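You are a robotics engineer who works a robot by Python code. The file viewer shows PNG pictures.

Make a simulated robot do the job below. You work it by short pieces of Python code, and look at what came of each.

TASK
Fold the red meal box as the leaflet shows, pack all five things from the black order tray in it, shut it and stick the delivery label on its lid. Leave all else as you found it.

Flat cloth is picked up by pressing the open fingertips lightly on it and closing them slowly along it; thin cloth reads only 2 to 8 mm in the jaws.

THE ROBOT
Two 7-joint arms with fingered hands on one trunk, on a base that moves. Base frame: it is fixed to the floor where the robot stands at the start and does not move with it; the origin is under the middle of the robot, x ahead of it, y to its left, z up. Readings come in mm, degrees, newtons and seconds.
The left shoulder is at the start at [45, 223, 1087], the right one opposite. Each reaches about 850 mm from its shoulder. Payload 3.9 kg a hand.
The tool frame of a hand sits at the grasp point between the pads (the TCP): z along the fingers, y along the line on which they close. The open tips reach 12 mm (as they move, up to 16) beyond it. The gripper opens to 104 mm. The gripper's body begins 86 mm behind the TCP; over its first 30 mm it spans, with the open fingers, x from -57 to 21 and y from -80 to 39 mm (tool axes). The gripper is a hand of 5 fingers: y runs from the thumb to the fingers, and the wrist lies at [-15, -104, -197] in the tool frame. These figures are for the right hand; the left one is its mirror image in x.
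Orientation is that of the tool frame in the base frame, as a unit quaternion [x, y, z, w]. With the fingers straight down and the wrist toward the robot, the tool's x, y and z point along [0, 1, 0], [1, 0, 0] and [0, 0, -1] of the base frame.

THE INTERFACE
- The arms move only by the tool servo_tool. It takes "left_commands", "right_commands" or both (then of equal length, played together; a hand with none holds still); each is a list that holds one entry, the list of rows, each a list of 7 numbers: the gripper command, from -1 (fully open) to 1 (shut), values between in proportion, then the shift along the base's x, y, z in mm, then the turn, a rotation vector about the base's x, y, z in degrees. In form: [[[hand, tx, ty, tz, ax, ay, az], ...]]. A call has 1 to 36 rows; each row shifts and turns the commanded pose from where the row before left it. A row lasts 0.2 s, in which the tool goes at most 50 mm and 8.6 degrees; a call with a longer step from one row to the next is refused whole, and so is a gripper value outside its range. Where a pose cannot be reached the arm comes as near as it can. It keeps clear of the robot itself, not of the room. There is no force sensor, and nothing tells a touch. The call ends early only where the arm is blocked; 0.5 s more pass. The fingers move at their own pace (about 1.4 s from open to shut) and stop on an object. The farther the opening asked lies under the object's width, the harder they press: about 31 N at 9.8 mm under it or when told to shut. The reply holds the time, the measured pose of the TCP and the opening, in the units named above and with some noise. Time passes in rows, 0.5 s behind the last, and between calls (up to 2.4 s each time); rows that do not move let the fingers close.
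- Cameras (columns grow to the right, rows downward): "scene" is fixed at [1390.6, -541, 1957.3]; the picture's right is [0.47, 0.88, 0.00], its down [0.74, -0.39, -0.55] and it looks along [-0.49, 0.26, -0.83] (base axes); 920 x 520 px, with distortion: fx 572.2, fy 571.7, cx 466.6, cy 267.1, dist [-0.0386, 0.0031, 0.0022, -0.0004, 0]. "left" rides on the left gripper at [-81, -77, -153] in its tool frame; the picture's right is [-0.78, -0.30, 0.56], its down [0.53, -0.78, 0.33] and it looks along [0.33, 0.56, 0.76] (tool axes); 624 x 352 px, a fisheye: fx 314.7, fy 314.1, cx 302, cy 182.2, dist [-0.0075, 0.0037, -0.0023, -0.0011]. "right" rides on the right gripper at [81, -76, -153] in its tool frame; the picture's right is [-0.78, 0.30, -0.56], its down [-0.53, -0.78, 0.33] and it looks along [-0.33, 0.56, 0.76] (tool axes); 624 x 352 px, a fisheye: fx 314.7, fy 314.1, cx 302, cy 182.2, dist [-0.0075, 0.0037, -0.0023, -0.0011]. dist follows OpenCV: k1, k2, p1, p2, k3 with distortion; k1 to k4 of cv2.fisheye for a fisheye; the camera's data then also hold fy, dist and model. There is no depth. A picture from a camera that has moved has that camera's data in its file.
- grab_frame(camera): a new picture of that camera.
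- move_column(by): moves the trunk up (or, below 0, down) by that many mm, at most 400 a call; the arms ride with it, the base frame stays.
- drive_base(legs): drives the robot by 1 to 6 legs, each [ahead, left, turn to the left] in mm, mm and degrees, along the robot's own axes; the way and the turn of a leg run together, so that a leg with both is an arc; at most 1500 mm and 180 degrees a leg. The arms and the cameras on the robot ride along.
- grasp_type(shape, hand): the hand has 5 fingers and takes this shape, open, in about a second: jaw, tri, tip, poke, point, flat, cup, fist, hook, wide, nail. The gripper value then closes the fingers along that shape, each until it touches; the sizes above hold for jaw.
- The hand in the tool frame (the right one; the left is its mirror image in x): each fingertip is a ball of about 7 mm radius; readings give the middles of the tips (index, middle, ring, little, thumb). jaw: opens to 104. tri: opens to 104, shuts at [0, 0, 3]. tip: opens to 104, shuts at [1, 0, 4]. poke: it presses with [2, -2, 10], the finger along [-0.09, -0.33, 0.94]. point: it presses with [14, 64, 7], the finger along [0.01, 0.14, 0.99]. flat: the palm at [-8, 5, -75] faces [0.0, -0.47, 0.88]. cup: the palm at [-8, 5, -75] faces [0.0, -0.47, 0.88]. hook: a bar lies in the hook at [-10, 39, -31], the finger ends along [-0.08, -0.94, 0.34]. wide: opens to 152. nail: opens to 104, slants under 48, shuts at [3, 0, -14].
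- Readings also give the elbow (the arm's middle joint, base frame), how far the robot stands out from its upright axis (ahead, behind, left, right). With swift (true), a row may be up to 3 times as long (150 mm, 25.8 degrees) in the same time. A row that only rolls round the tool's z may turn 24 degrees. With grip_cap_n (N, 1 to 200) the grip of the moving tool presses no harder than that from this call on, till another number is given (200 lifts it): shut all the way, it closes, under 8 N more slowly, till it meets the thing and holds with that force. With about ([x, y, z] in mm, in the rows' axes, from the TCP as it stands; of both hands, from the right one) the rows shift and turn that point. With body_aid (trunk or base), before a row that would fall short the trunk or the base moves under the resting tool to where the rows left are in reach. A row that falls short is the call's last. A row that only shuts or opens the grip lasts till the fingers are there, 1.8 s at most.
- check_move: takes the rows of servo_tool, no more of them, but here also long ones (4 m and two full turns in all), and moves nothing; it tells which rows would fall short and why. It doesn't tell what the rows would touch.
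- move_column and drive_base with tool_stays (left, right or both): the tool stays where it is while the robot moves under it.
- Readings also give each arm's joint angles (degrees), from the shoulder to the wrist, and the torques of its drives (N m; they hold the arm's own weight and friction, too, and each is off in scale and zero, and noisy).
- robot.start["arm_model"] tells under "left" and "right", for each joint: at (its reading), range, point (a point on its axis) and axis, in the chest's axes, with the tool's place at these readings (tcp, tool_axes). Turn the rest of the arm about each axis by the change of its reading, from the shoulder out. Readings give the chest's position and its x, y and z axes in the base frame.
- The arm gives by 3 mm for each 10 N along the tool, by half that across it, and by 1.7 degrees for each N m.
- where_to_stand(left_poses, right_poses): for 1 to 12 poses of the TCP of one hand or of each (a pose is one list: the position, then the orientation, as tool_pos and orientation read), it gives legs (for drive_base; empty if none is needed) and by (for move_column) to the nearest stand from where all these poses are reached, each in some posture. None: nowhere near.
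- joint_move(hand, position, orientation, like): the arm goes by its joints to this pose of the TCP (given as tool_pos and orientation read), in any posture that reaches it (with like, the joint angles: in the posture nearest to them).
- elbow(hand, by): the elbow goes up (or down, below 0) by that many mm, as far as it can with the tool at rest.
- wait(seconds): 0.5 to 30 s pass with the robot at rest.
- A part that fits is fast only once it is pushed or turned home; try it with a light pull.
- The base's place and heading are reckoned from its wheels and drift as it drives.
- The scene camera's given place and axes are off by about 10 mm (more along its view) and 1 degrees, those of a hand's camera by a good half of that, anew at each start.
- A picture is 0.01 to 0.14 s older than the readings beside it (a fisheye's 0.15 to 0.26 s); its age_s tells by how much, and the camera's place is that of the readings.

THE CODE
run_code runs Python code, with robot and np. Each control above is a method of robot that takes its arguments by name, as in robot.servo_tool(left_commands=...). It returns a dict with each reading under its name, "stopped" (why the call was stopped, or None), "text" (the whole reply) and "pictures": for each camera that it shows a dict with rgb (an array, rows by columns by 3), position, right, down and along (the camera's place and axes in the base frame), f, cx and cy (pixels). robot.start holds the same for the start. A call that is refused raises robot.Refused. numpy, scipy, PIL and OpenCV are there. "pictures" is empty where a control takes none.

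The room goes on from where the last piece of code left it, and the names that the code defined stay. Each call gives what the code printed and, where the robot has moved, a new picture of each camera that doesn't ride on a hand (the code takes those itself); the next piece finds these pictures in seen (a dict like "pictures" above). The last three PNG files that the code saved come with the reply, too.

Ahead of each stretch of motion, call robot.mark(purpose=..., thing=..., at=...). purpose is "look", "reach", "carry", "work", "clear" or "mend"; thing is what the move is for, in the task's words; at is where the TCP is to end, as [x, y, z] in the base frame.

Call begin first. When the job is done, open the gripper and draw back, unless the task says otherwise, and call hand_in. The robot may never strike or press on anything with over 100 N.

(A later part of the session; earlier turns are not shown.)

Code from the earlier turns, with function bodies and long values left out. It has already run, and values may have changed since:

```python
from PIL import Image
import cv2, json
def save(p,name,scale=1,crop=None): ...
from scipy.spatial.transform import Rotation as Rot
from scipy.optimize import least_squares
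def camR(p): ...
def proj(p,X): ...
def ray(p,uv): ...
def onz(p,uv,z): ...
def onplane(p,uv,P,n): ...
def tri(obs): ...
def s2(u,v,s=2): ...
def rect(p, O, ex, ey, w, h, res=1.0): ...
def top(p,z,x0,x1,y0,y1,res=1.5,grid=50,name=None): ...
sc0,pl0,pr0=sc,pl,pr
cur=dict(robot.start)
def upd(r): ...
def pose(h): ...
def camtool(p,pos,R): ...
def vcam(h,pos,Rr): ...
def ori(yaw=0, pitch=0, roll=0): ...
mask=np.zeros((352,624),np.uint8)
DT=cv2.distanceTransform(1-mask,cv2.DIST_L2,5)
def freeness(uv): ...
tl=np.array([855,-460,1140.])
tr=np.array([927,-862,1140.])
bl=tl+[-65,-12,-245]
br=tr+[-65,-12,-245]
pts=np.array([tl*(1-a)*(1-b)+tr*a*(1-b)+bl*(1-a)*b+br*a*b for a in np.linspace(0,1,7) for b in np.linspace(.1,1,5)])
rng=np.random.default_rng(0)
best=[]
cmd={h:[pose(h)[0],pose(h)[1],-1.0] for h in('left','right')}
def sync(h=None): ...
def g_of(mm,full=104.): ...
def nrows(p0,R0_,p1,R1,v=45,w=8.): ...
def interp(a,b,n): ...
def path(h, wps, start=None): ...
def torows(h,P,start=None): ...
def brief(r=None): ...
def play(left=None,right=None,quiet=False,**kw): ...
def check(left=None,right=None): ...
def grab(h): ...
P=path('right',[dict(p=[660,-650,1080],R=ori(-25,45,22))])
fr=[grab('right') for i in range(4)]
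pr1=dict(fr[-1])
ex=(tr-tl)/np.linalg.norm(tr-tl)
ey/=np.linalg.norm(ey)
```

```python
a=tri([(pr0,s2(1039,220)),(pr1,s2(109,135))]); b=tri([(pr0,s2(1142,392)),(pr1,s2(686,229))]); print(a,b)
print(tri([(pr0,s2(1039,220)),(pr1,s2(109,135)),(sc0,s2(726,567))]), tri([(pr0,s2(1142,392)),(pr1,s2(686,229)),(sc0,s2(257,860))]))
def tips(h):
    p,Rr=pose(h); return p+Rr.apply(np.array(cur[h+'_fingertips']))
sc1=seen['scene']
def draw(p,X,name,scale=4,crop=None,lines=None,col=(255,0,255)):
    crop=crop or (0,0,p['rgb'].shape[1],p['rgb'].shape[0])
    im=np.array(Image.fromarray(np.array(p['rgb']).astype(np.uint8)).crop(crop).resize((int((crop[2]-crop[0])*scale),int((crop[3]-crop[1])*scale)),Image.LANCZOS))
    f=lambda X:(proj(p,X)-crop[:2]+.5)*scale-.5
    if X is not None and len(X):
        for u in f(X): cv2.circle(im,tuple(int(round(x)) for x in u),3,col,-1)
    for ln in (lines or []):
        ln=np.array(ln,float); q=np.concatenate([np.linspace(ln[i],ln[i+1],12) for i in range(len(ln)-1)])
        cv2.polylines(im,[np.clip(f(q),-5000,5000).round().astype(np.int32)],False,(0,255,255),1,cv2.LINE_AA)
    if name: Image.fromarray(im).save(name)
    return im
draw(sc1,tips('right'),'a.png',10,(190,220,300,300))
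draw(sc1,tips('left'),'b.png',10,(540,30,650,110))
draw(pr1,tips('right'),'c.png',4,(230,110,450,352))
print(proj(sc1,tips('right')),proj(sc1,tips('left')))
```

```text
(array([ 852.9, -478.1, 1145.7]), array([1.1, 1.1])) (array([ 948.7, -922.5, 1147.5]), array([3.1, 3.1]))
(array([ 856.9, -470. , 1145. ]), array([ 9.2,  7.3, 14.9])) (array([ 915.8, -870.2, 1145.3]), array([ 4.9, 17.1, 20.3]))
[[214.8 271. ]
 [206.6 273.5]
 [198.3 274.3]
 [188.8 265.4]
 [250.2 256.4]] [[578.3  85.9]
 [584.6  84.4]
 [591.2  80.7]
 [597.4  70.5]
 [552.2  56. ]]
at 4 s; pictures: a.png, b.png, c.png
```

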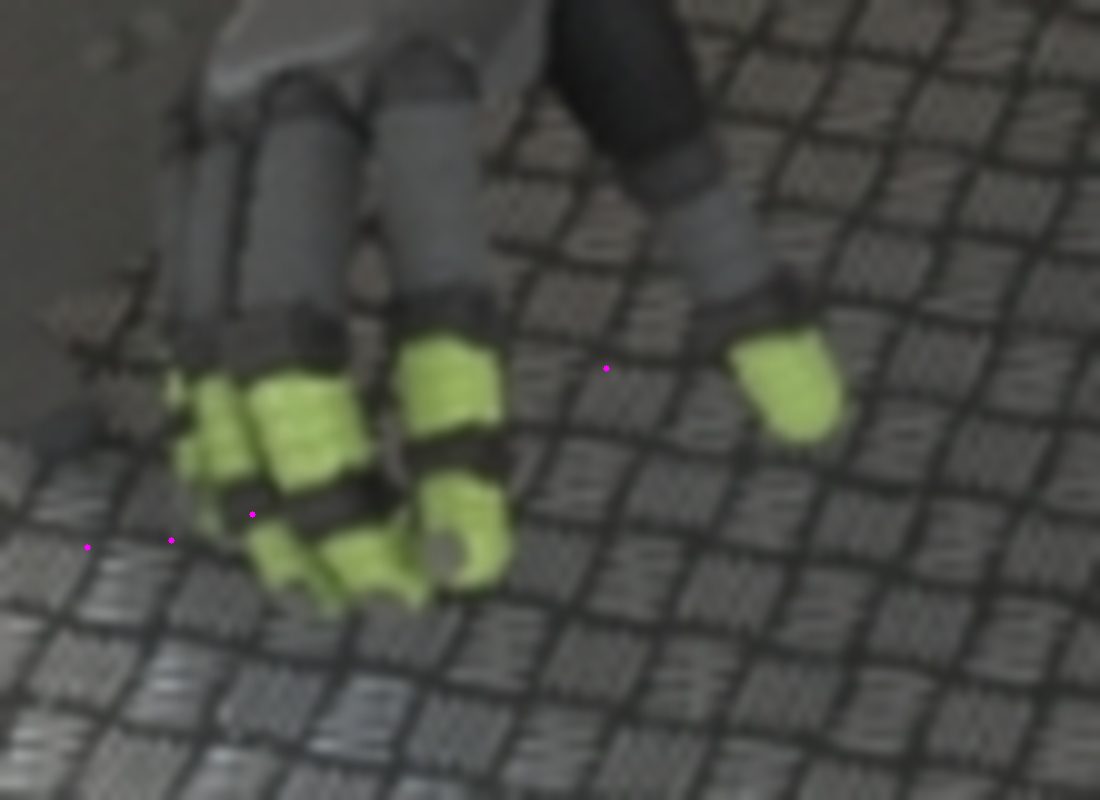

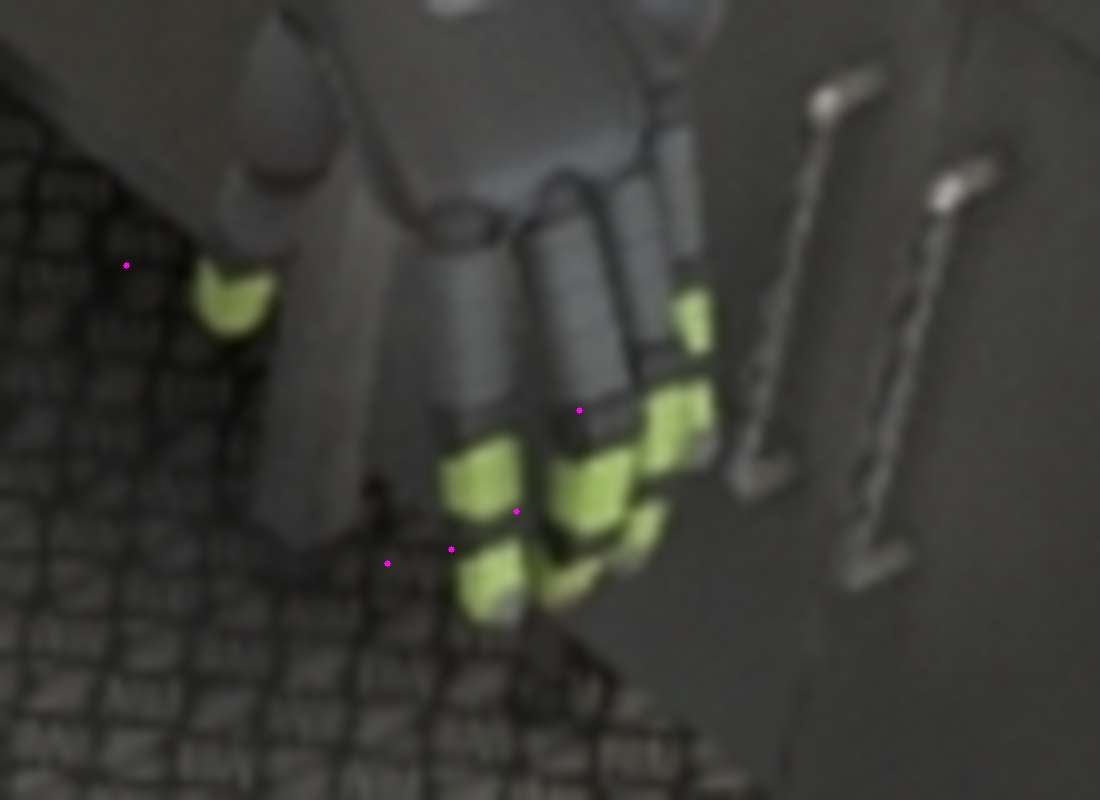

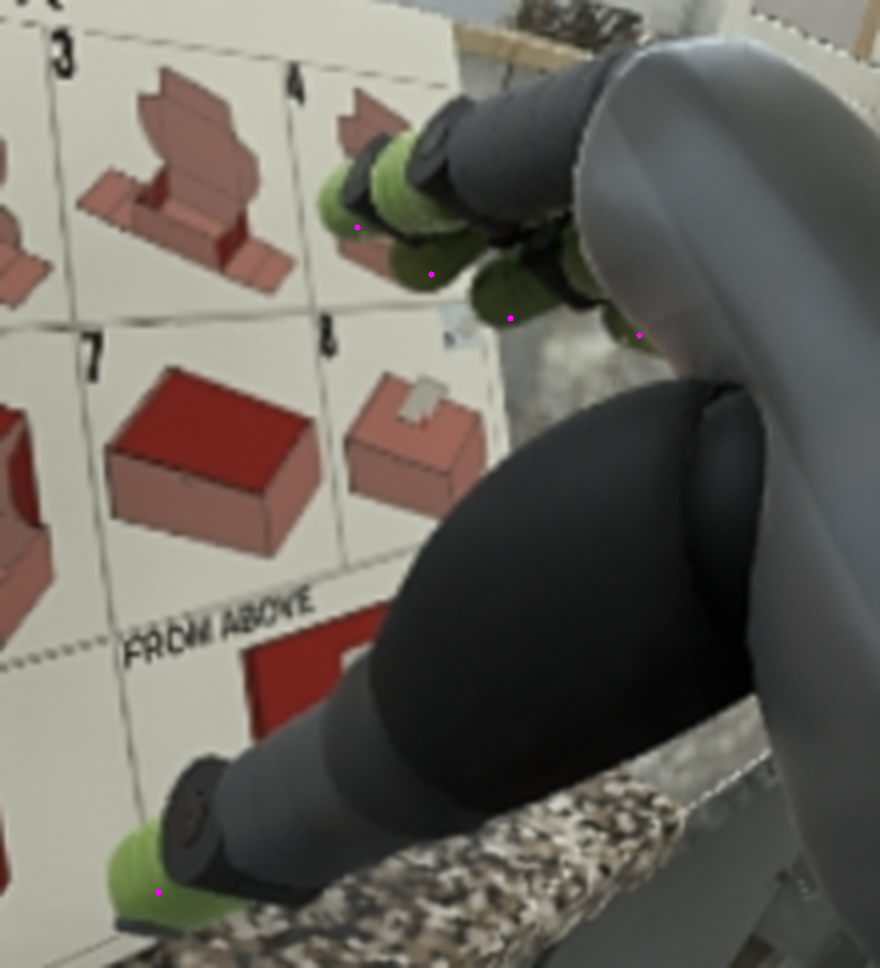

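```python
maskL=mask[:,::-1].copy()
def gray(im): return cv2.cvtColor(im,cv2.COLOR_RGB2GRAY).astype(np.float32)
def matches(pa,pb,z,x0,x1,y0,y1,step=30,hw=24,sr=45,thr=.6):
    A=gray(top(pa,z,x0,x1,y0,y1,1,0)); B=gray(top(pb,z,x0,x1,y0,y1,1,0))
    f=lambda I:cv2.GaussianBlur(I,(0,0),1.6)-cv2.GaussianBlur(I,(0,0),8)
    A=f(A);B=f(B); out=[]
    for r in range(hw+sr,A.shape[0]-hw-sr,step):
        for c in range(hw+sr,A.shape[1]-hw-sr,step):
            T=B[r-hw:r+hw+1,c-hw:c+hw+1]
            if T.std()<6: continue
            M=cv2.matchTemplate(A[r-hw-sr:r+hw+sr+1,c-hw-sr:c+hw+sr+1],T,cv2.TM_CCOEFF_NORMED)
            _,mx,_,(j,i)=cv2.minMaxLoc(M)
            if mx<thr or min(i,j)<1 or max(i,j)>2*sr-1: continue
            M2=M.copy(); M2[max(0,i-5):i+6,max(0,j-5):j+6]=0
            if M2.max()>mx-.15: continue
            di=.5*(M[i-1,j]-M[i+1,j])/(M[i-1,j]-2*mx+M[i+1,j]); dj=.5*(M[i,j-1]-M[i,j+1])/(M[i,j-1]-2*mx+M[i,j+1])
            Xb=np.array([x1-r,y1-c,z]); Xa=np.array([x1-(r+i+di-sr),y1-(c+j+dj-sr),z])
            out.append((proj(pa,Xa)[0],proj(pb,Xb)[0],Xb,Xa-Xb,mx))
    return out
mL=matches(sc0,pl0,890,450,1300,-400,850); mR=matches(sc0,pr0,890,450,1300,-600,400); mR1=matches(sc0,pr1,890,550,1200,-1000,-100,thr=.5)
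for m in(mL,mR,mR1):
    print(len(m))
    for t in m[::max(1,len(m)//10)]: print(t[2],t[3],round(t[4],2))
p0,R0r=np.array(robot.start['right_tool_pos']),Rot.from_quat(robot.start['right_orientation'])
T0r=p0+R0r.apply(robot.start['right_fingertips'])
draw(sc0,T0r,'a.png',10,(380,90,470,170))
draw(pl0,np.array(robot.start['left_tool_pos'])+Rot.from_quat(robot.start['left_orientation']).apply(robot.start['left_fingertips']),'b.png',4,(180,110,400,352))
```

```text
185
[1231  421  890] [ 1.7 14.2  0. ] 0.6
[1171  421  890] [ 5.4 14.9  0. ] 0.83
[1141  241  890] [ 4.  16.1  0. ] 0.8
[1111   91  890] [ 4.6 18.6  0. ] 0.91
[1021  421  890] [11.  16.2  0. ] 0.82
[931 -59 890] [12.4 21.8  0. ] 0.75
[841 -59 890] [16.6 22.1  0. ] 0.94
[751 451 890] [16.9 20.8  0. ] 0.77
[ 691 -149  890] [23. 24.  0.] 0.95
[631 -59 890] [25.4 22.   0. ] 0.79
[571 571 890] [24.8 22.7  0. ] 0.9
100
[931 -29 890] [27.3 15.8  0. ] 0.65
[ 901 -239  890] [24.9 14.3  0. ] 0.92
[ 871 -209  890] [25.8 14.6  0. ] 0.96
[ 841 -179  890] [26.6 15.   0. ] 0.95
[ 811 -149  890] [27.3 15.8  0. ] 0.97
[ 781 -119  890] [27.8 16.2  0. ] 0.98
[ 751 -179  890] [27.7 16.1  0. ] 0.98
[691 -59 890] [28.9 17.9  0. ] 0.93
[ 661 -149  890] [28.7 17.2  0. ] 0.98
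[ 631 -149  890] [28.9 17.5  0. ] 0.84
21
[ 981 -469  890] [43.7 -4.8  0. ] 0.59
[ 921 -409  890] [31.3 33.3  0. ] 0.69
[ 891 -409  890] [31.6 33.3  0. ] 0.61
[ 891 -469  890] [30.5 33.2  0. ] 0.73
[ 861 -469  890] [30.4 33.6  0. ] 0.85
[ 831 -469  890] [30.8 33.8  0. ] 0.97
[ 801 -439  890] [31.2 34.   0. ] 0.94
[ 801 -499  890] [30.7 34.2  0. ] 0.91
[ 711 -799  890] [29.3 38.3  0. ] 0.56
[ 711 -859  890] [29.6 40.5  0. ] 0.7
[ 711 -919  890] [29.  43.4  0. ] 0.76
at 4 s; pictures: a.png, b.png
```

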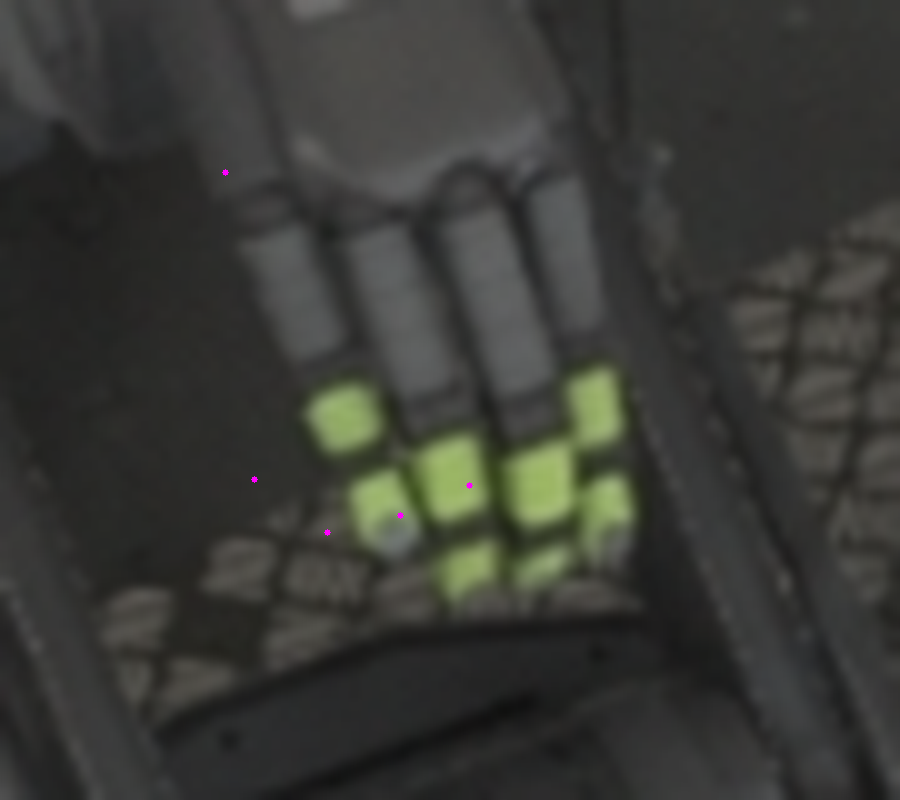

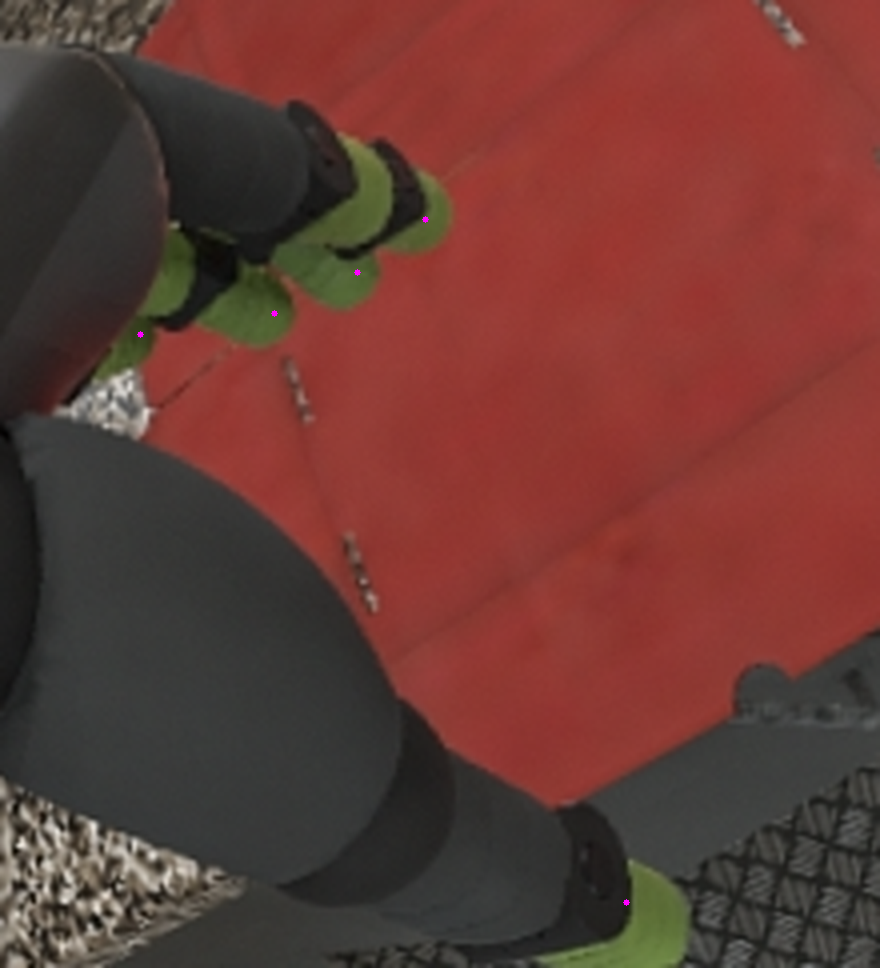

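```python
CAL=dict(scene=np.zeros(6),left=np.zeros(6),right=np.zeros(6))
def fix(p,name,d=None):
    d=CAL[name] if d is None else d
    M=camR(p); q=dict(p); q['position']=np.array(p['position'])+d[:3]@M
    M2=Rot.from_rotvec(np.radians(d[3:6])).as_matrix()@M
    q['right'],q['down'],q['along']=M2; return q
T0l=np.array(robot.start['left_tool_pos'])+Rot.from_quat(robot.start['left_orientation']).apply(robot.start['left_fingertips'])
T1r=tips('right'); T1l=tips('left')
def cr(u,v,s,o): return ((u+.5)/s-.5+o[0],(v+.5)/s-.5+o[1])
KN=[('scene',sc0,T1r[0],cr(465,540,10,(190,220))),('scene',sc0,T1r[4],cr(798,408,10,(190,220))),
    ('scene',sc0,T1l[0],cr(490,590,10,(540,30))),('scene',sc0,T1l[4],cr(232,305,10,(540,30))),
    ('scene',sc0,T0r[0],cr(603,528,10,(380,90))),('scene',sc0,T0r[1],cr(540,560,10,(380,90))),('scene',sc0,T0r[2],cr(470,572,10,(380,90))),('scene',sc0,T0r[3],cr(388,520,10,(380,90))),
    ('right',pr1,T1r[0],cr(357,203,4,(230,110))),('right',pr1,T1r[1],cr(428,255,4,(230,110))),('right',pr1,T1r[2],cr(508,293,4,(230,110))),('right',pr1,T1r[4],cr(155,878,4,(230,110))),
    ('left',pl0,T0l[0],cr(416,214,4,(180,110))),('left',pl0,T0l[1],cr(342,272,4,(180,110))),('left',pl0,T0l[2],cr(257,310,4,(180,110))),('left',pl0,T0l[4],cr(640,918,4,(180,110)))]
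TM=[('left',pl0,mL),('right',pr0,mR),('right',pr1,mR1)]
FE=[[('right',pr0,s2(1039,220)),('right',pr1,s2(109,135)),('scene',sc0,s2(726,567))],[('right',pr0,s2(1142,392)),('right',pr1,s2(686,229)),('scene',sc0,s2(257,860))]]
def resid(x,parts=False):
    D=dict(scene=x[:6],left=x[6:12],right=x[12:18]); z=x[18]; s=fix(sc0,'scene',D['scene']); s['f']*=1+x[19]/100; s['fy']*=1+x[19]/100
    out=[]
    out.append(np.concatenate([(proj(s if n=='scene' else fix(p,n,D[n]),X)[0]-uv)/(1. if n=='scene' else 2.) for n,p,X,uv in KN]))
    for n,p,m in TM:
        X=onz(fix(p,n,D[n]),[t[1] for t in m],z); out.append(((proj(s,X)-np.array([t[0] for t in m]))/(0.3*np.sqrt(max(1,len(m)/20)))).ravel())
    e=[]
    for F in FE:
        ob=[(s if n=='scene' else fix(p,n,D[n]),uv) for n,p,uv in F]; X,_=tri(ob); e+=[(proj(p,X)[0]-uv) for p,uv in ob]
    out.append(np.concatenate(e))
    out.append(np.r_[x[:6]/[10,10,15,1,1,1],x[6:12]/[5,5,5,.6,.6,.6],x[12:18]/[5,5,5,.6,.6,.6],x[19]/.5])
    return out if parts else np.concatenate(out)
def calib(x0):
    global ZT,XC
    r=least_squares(resid,x0,loss='soft_l1'); XC=r.x
    CAL.update(scene=r.x[:6],left=r.x[6:12],right=r.x[12:18]); ZT=r.x[18]
    with np.printoptions(precision=2):
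        print(r.x); print([round(float(np.median(np.abs(p))),2) for p in resid(r.x,True)]); print(resid(r.x,True)[0]); print(resid(r.x,True)[-2])
        print('sd',np.sqrt(np.diag(np.linalg.inv(r.jac.T@r.jac))))
x0=np.zeros(20); x0[18]=890; calib(x0)
```

```text
[ -4.73  -2.75 -19.96   0.01   1.15  -0.55   0.38  -0.41   8.55   0.38  -0.29  -0.63  -0.02   0.76  -1.4    0.55  -0.02  -0.55 880.21  -0.19]
[0.38, 0.08, 0.09, 0.25, 0.3, 0.47]
[-0.16  0.95 -0.02 -0.52 -0.03 -0.3  -0.39 -1.03 -0.37 -0.46 -0.76 -0.6  -0.88 -0.05  0.19  0.08 -0.19  0.92  0.17  0.19  0.11  0.79  1.22 -0.73 -0.4  -0.37
  0.14 -0.63  0.08  0.   -1.22  0.76]
[-0.47 -0.29  0.44 -0.22 -0.31 -0.27 -0.02  0.03 -0.79  0.19 -0.9  -0.34]
sd [2.5  2.09 6.27 0.09 0.1  0.05 0.74 0.74 0.83 0.09 0.07 0.06 0.64 0.67 0.74 0.08 0.07 0.05 0.75 0.48]
at 4 s; pictures: none, as the robot has not moved
```

```python
def fixs(p):
    s=fix(p,'scene'); s['f']*=1+XC[19]/100; s['fy']*=1+XC[19]/100; return s
def shot(h,n=3):
    fr=[grab(h) for i in range(n)]
    q=dict(fr[-1]); q['rgb']=np.mean([f['rgb'] for f in fr],0); 
    for k in('position','right','down','along'): q[k]=np.mean([f[k] for f in fr],0)
    o=fixs(q) if h=='scene' else fix(q,h); o['raw']=q; return o
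S=shot('scene',6); PL=shot('left',6)
def enh(im,g=3):
    f=im.astype(np.float32); b=cv2.GaussianBlur(f,(0,0),10); return np.clip(b+(f-b)*g,0,255).astype(np.uint8)
a=top(PL,ZT+2,500,1160,-100,600,res=1.7,grid=50); Image.fromarray(a).save('a.png')
b=top(S,ZT+2,500,1160,-100,600,res=1.7,grid=0); Image.fromarray(enh(b,2.5)).save('b.png')
top(S,ZT,450,1350,-1100,800,res=0.9,grid=100,name='c.png');
```

```text
at 4 s; pictures: a.png, b.png, c.png
```

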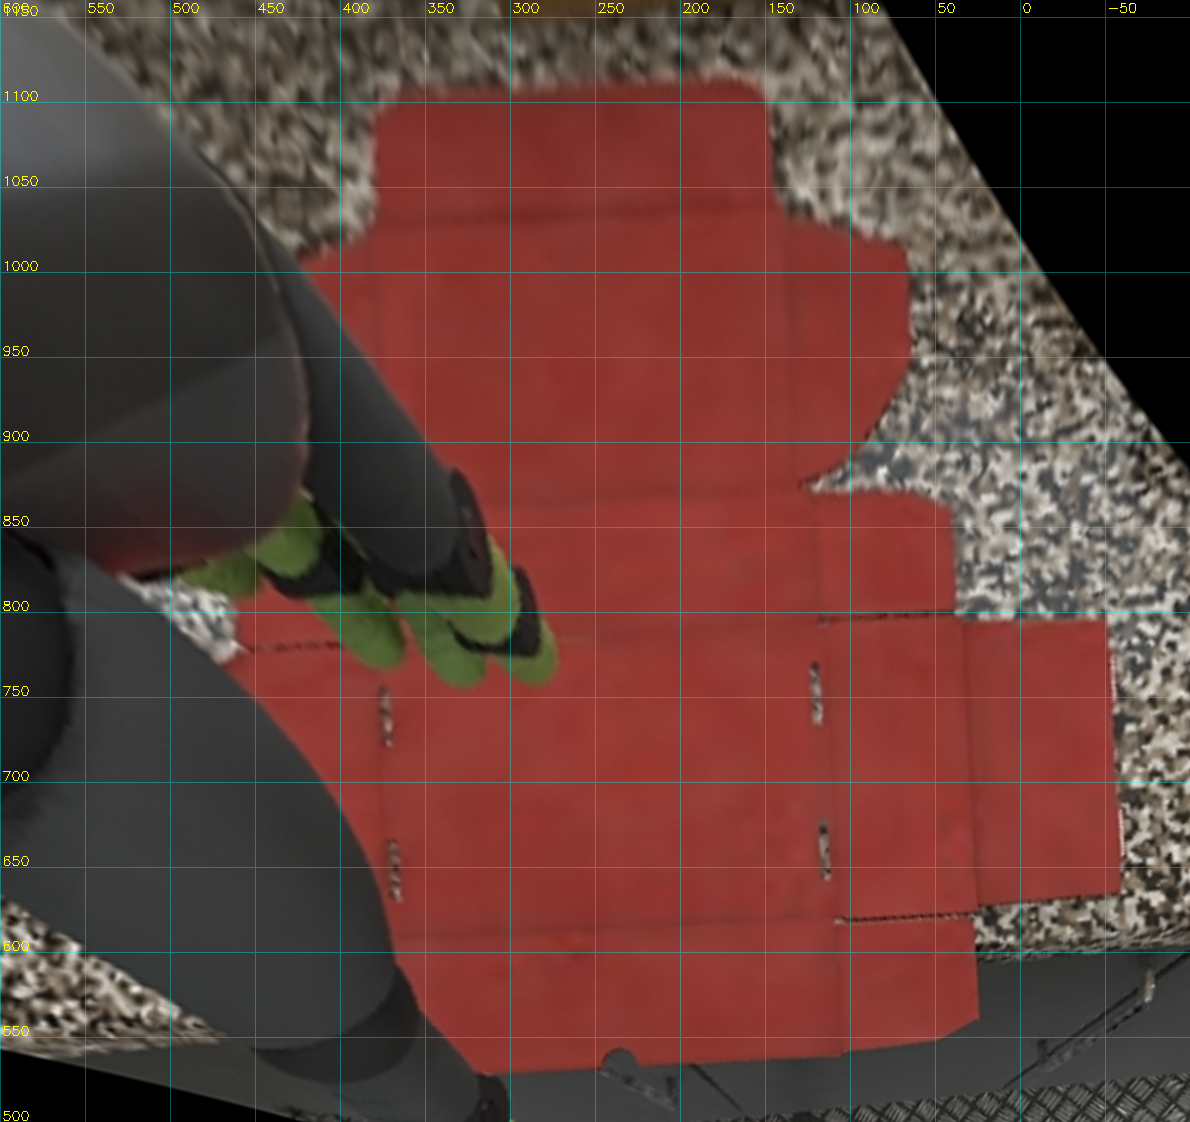

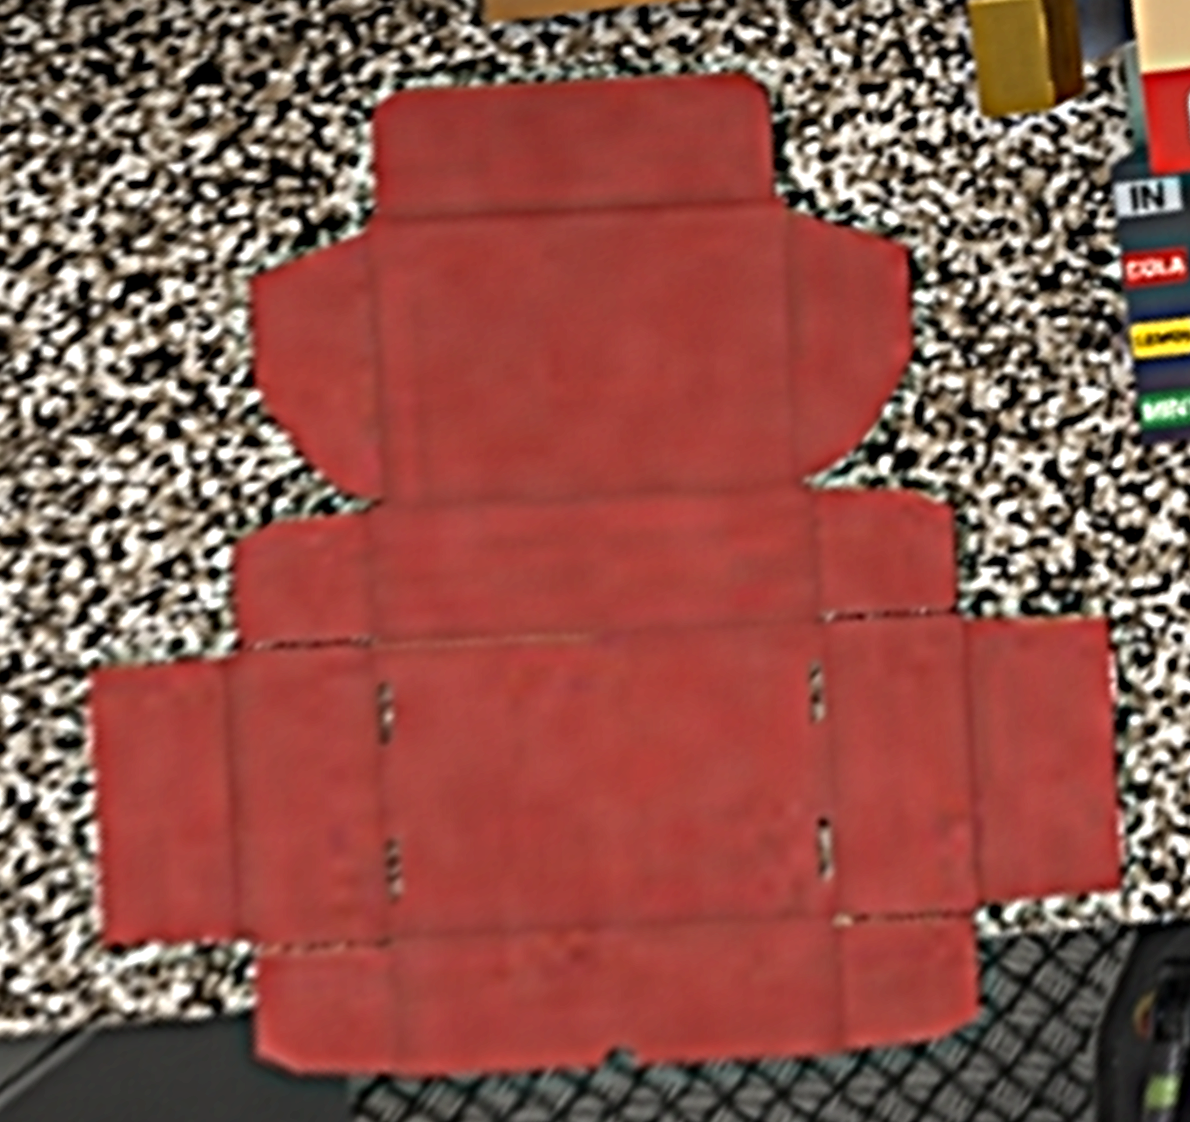

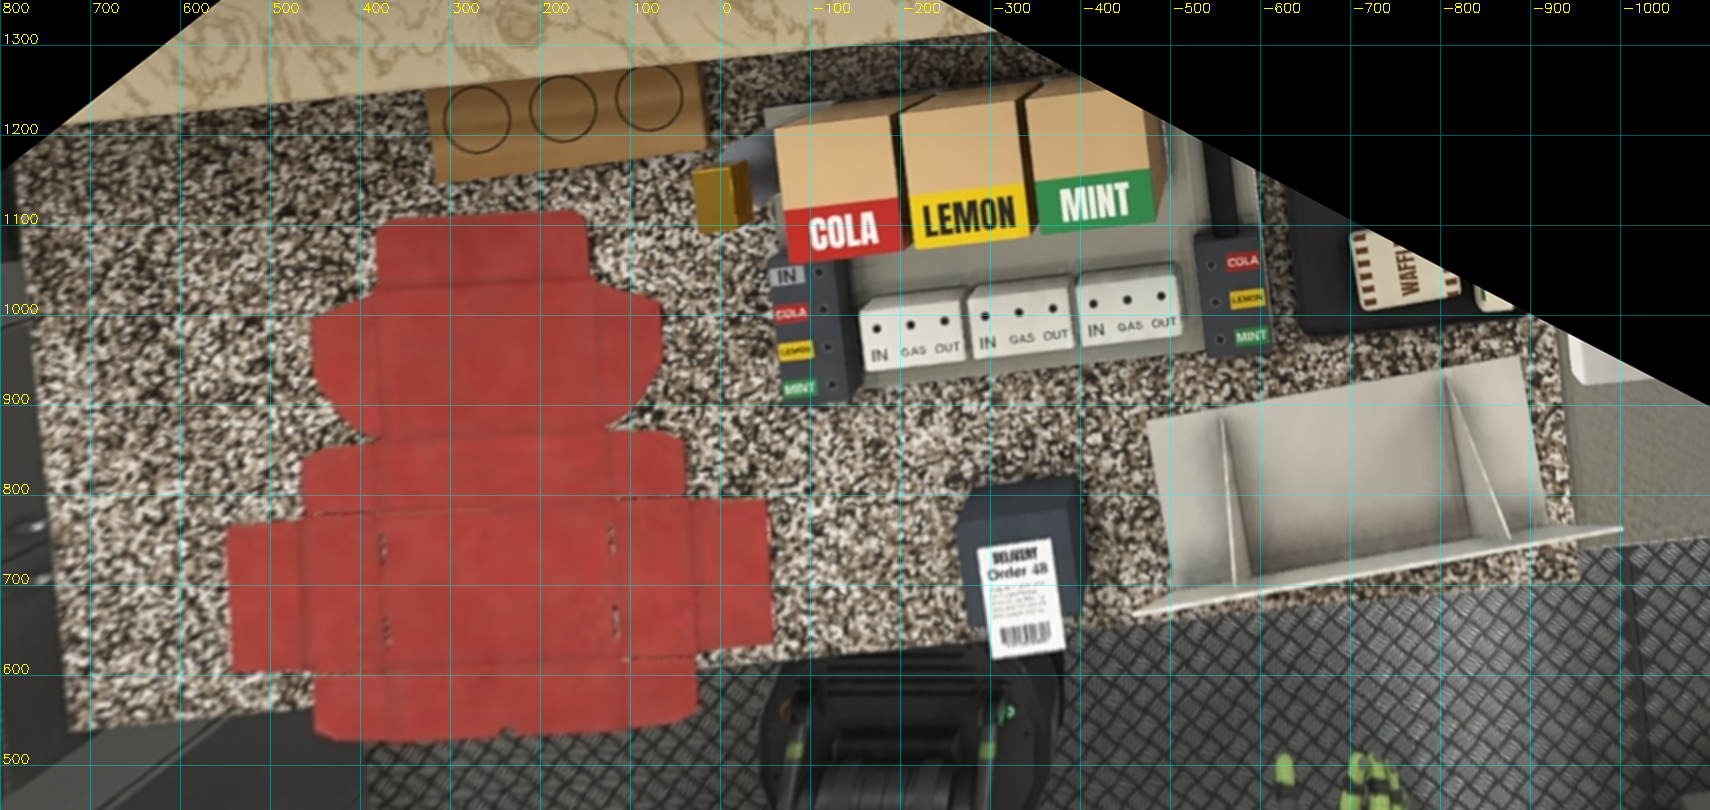

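```python
def frame(c,yaw):
    a=np.radians(yaw); return np.array(c,float),np.array([np.cos(a),np.sin(a),0]),np.array([-np.sin(a),np.cos(a),0])
def boxview(p,c,yaw,z,u0,u1,v0,v1,res,grid=20,e=1,name=None):
    C,U,V=frame([c[0],c[1],z],yaw)
    im=rect(p,C+U*u1+V*v1,-V,-U,v1-v0,u1-u0,res)
    if e!=1: im=enh(im,e)
    im=im.copy()
    if grid:
        for u in range(int(np.ceil(u0/grid))*grid,int(u1)+1,grid):
            r=int(round((u1-u)*res)); cv2.putText(im,str(u),(2,r-2),0,.4,(255,255,0),1)
            for v in range(int(np.ceil(v0/grid))*grid,int(v1)+1,grid):
                cc=int(round((v1-v)*res)); cv2.circle(im,(cc,r),1,(0,255,255),-1)
        for v in range(int(np.ceil(v0/grid))*grid,int(v1)+1,grid):
            cc=int(round((v1-v)*res)); cv2.putText(im,str(v),(cc-8,12),0,.4,(255,255,0),1)
    if name: Image.fromarray(im).save(name)
    return im
boxview(PL,(700,245),2.8,882,-180,200,-320,160,3,e=2,name='a.png')
boxview(S,(700,245),2.8,882,-180,440,-320,320,2,e=2,name='b.png')
save(PL,'c.png',7,(330,20,540,200))
```

```text
at 4 s; pictures: a.png, b.png, c.png
```

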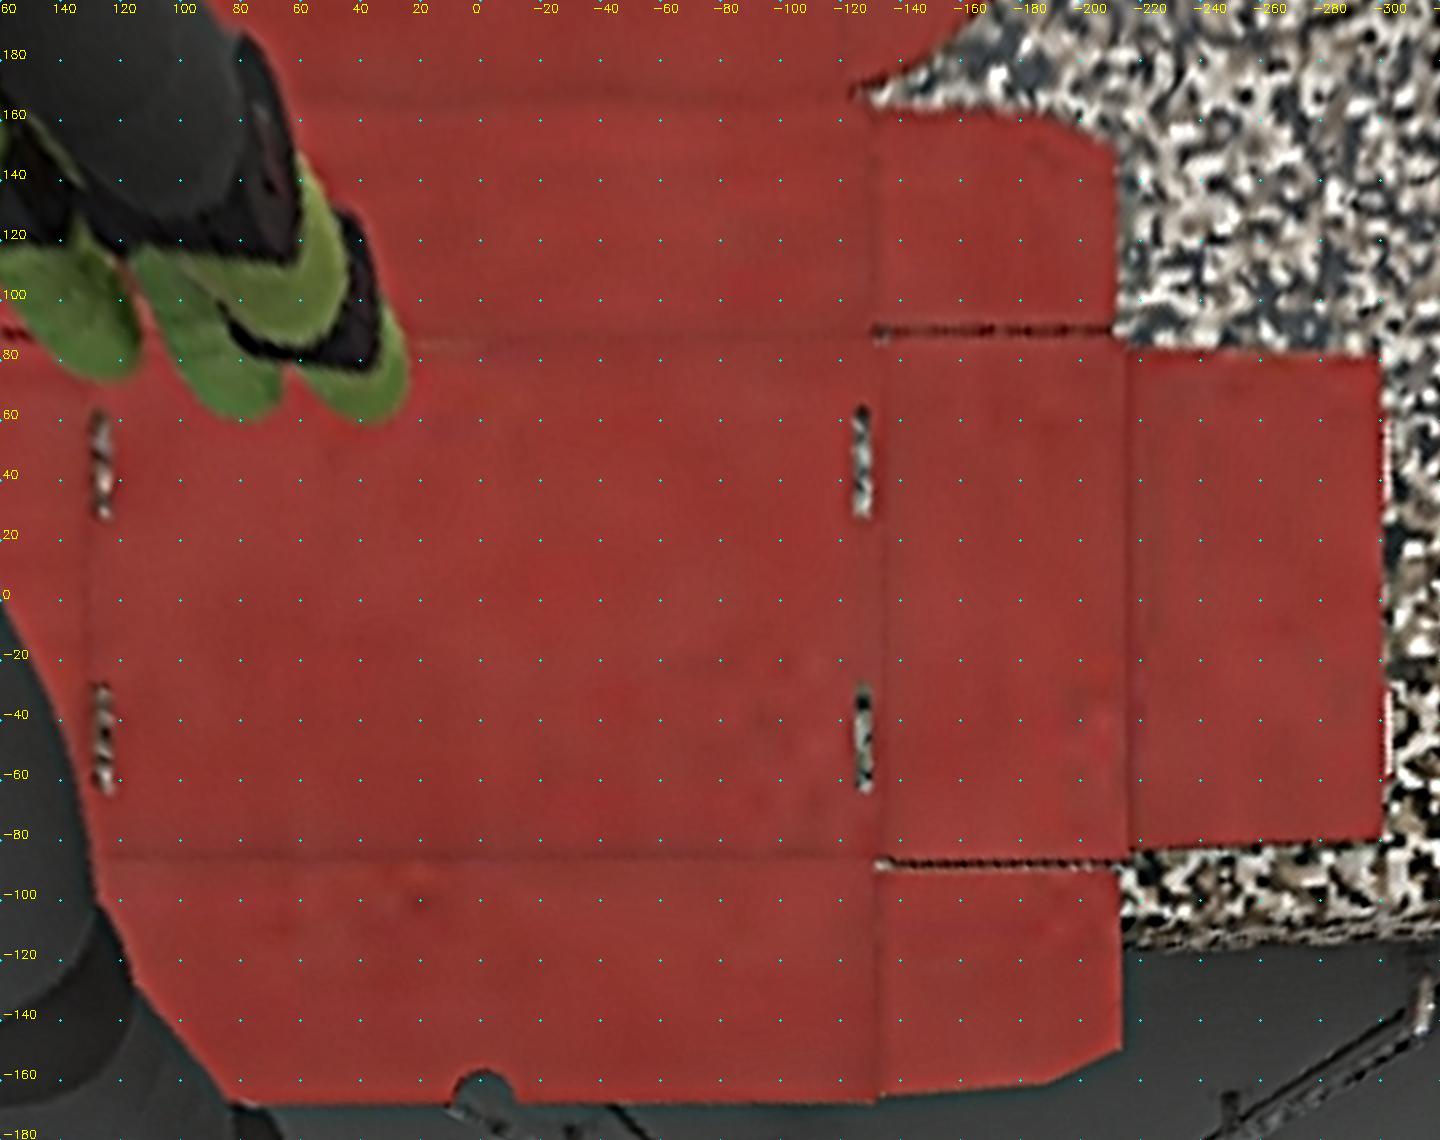

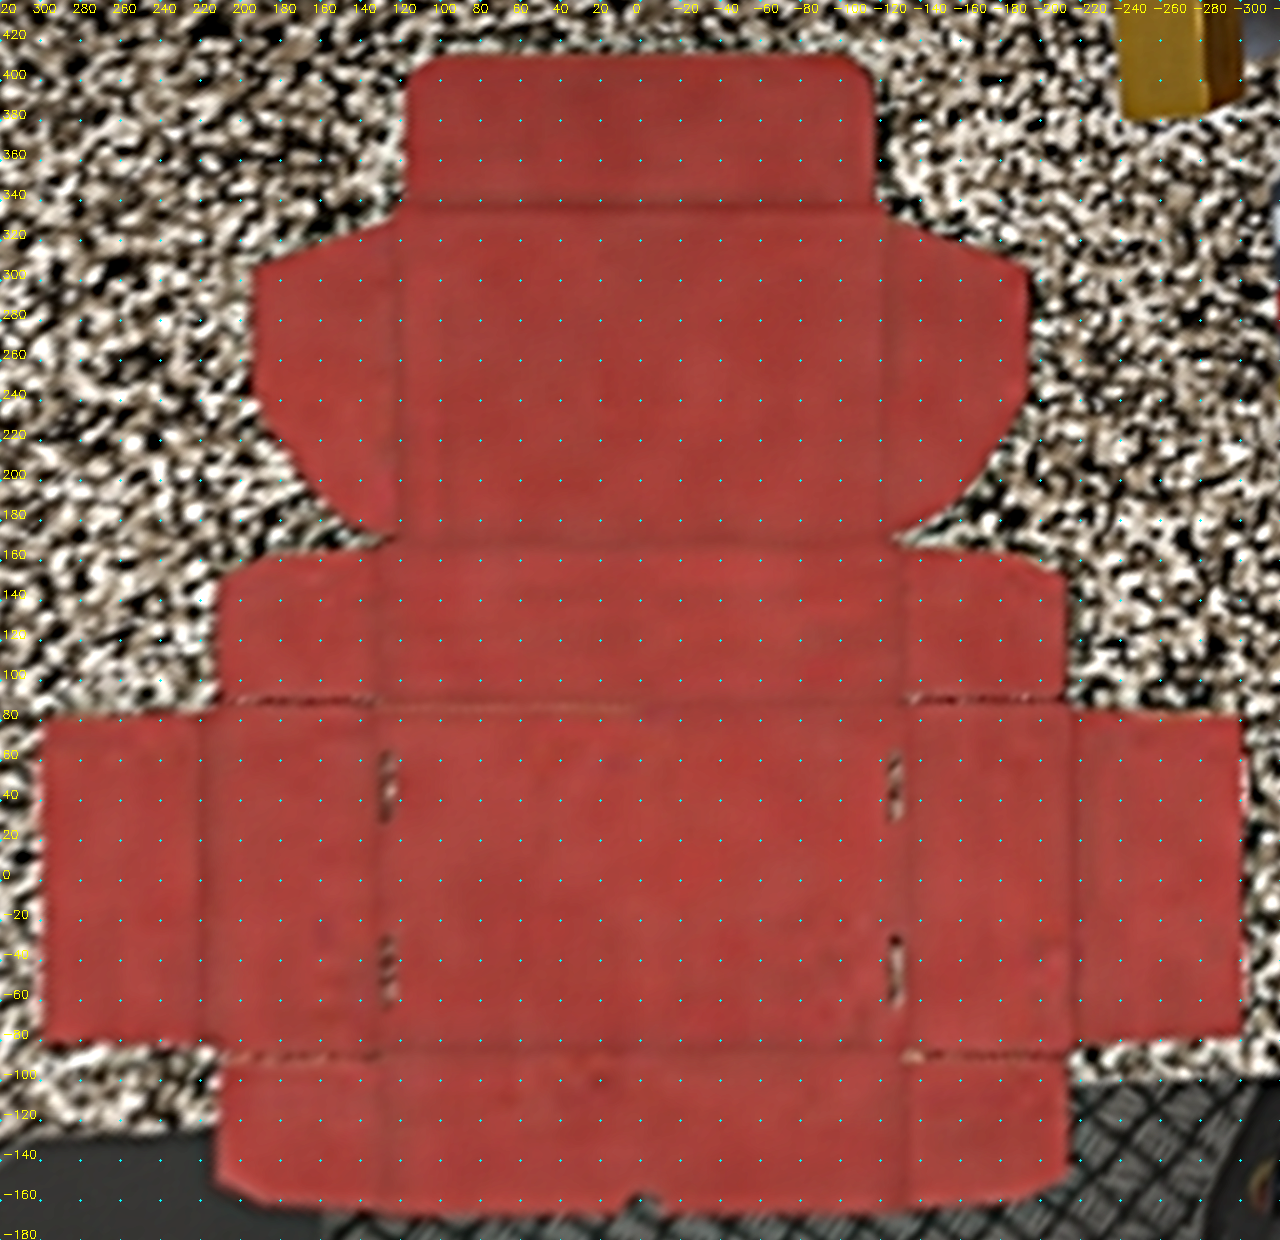

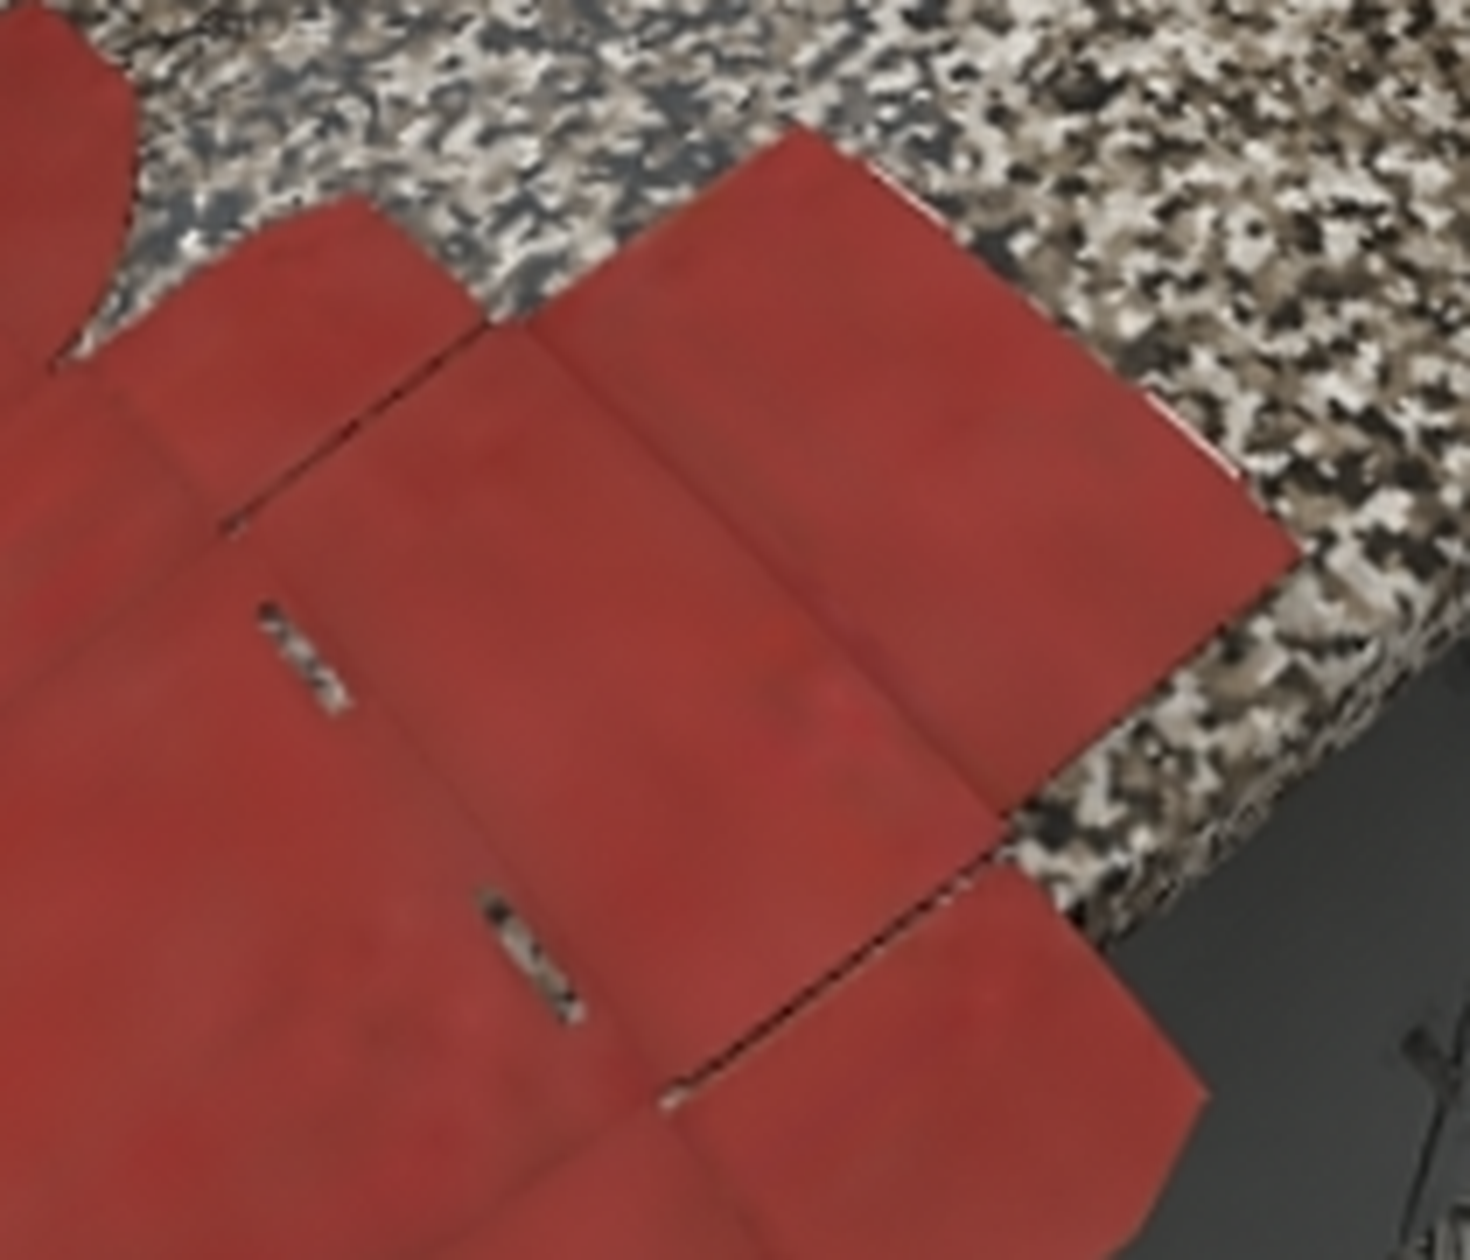

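```python
PR0=fix(pr0,'right'); PR1=fix(pr1,'right')
def persp(p,target,fov=30,size=900,name=None):
    o=np.array(p['position']); a=np.array(target,float)-o; d=np.linalg.norm(a); a/=d
    rt=np.cross(a,[0,0,1]); rt/=np.linalg.norm(rt); dn=np.cross(a,rt); h=d*np.tan(np.radians(fov/2))
    im=rect(p,o+a*d-rt*h-dn*h*.75,rt,dn,2*h,1.5*h,size/(2*h))
    if name: Image.fromarray(im).save(name)
    return im
persp(PR0,[1080,-700,930],36,1100,'a.png')
save(S,'b.png',4,(100,380,420,520))
save(S,'c.png',9,(370,225,480,335))
TLf=tri([(PR0,s2(1039,220)),(PR1,s2(109,135)),(S,s2(726,567))]);TRf=tri([(PR0,s2(1142,392)),(PR1,s2(686,229)),(S,s2(257,860))]); print(TLf,TRf)
```

```text
(array([ 843.6, -480.3, 1145.1]), array([1. , 0.5, 0.7])) (array([ 913.8, -892.9, 1145.3]), array([0.1, 1.3, 1.4]))
at 4 s; pictures: a.png, b.png, c.png
```

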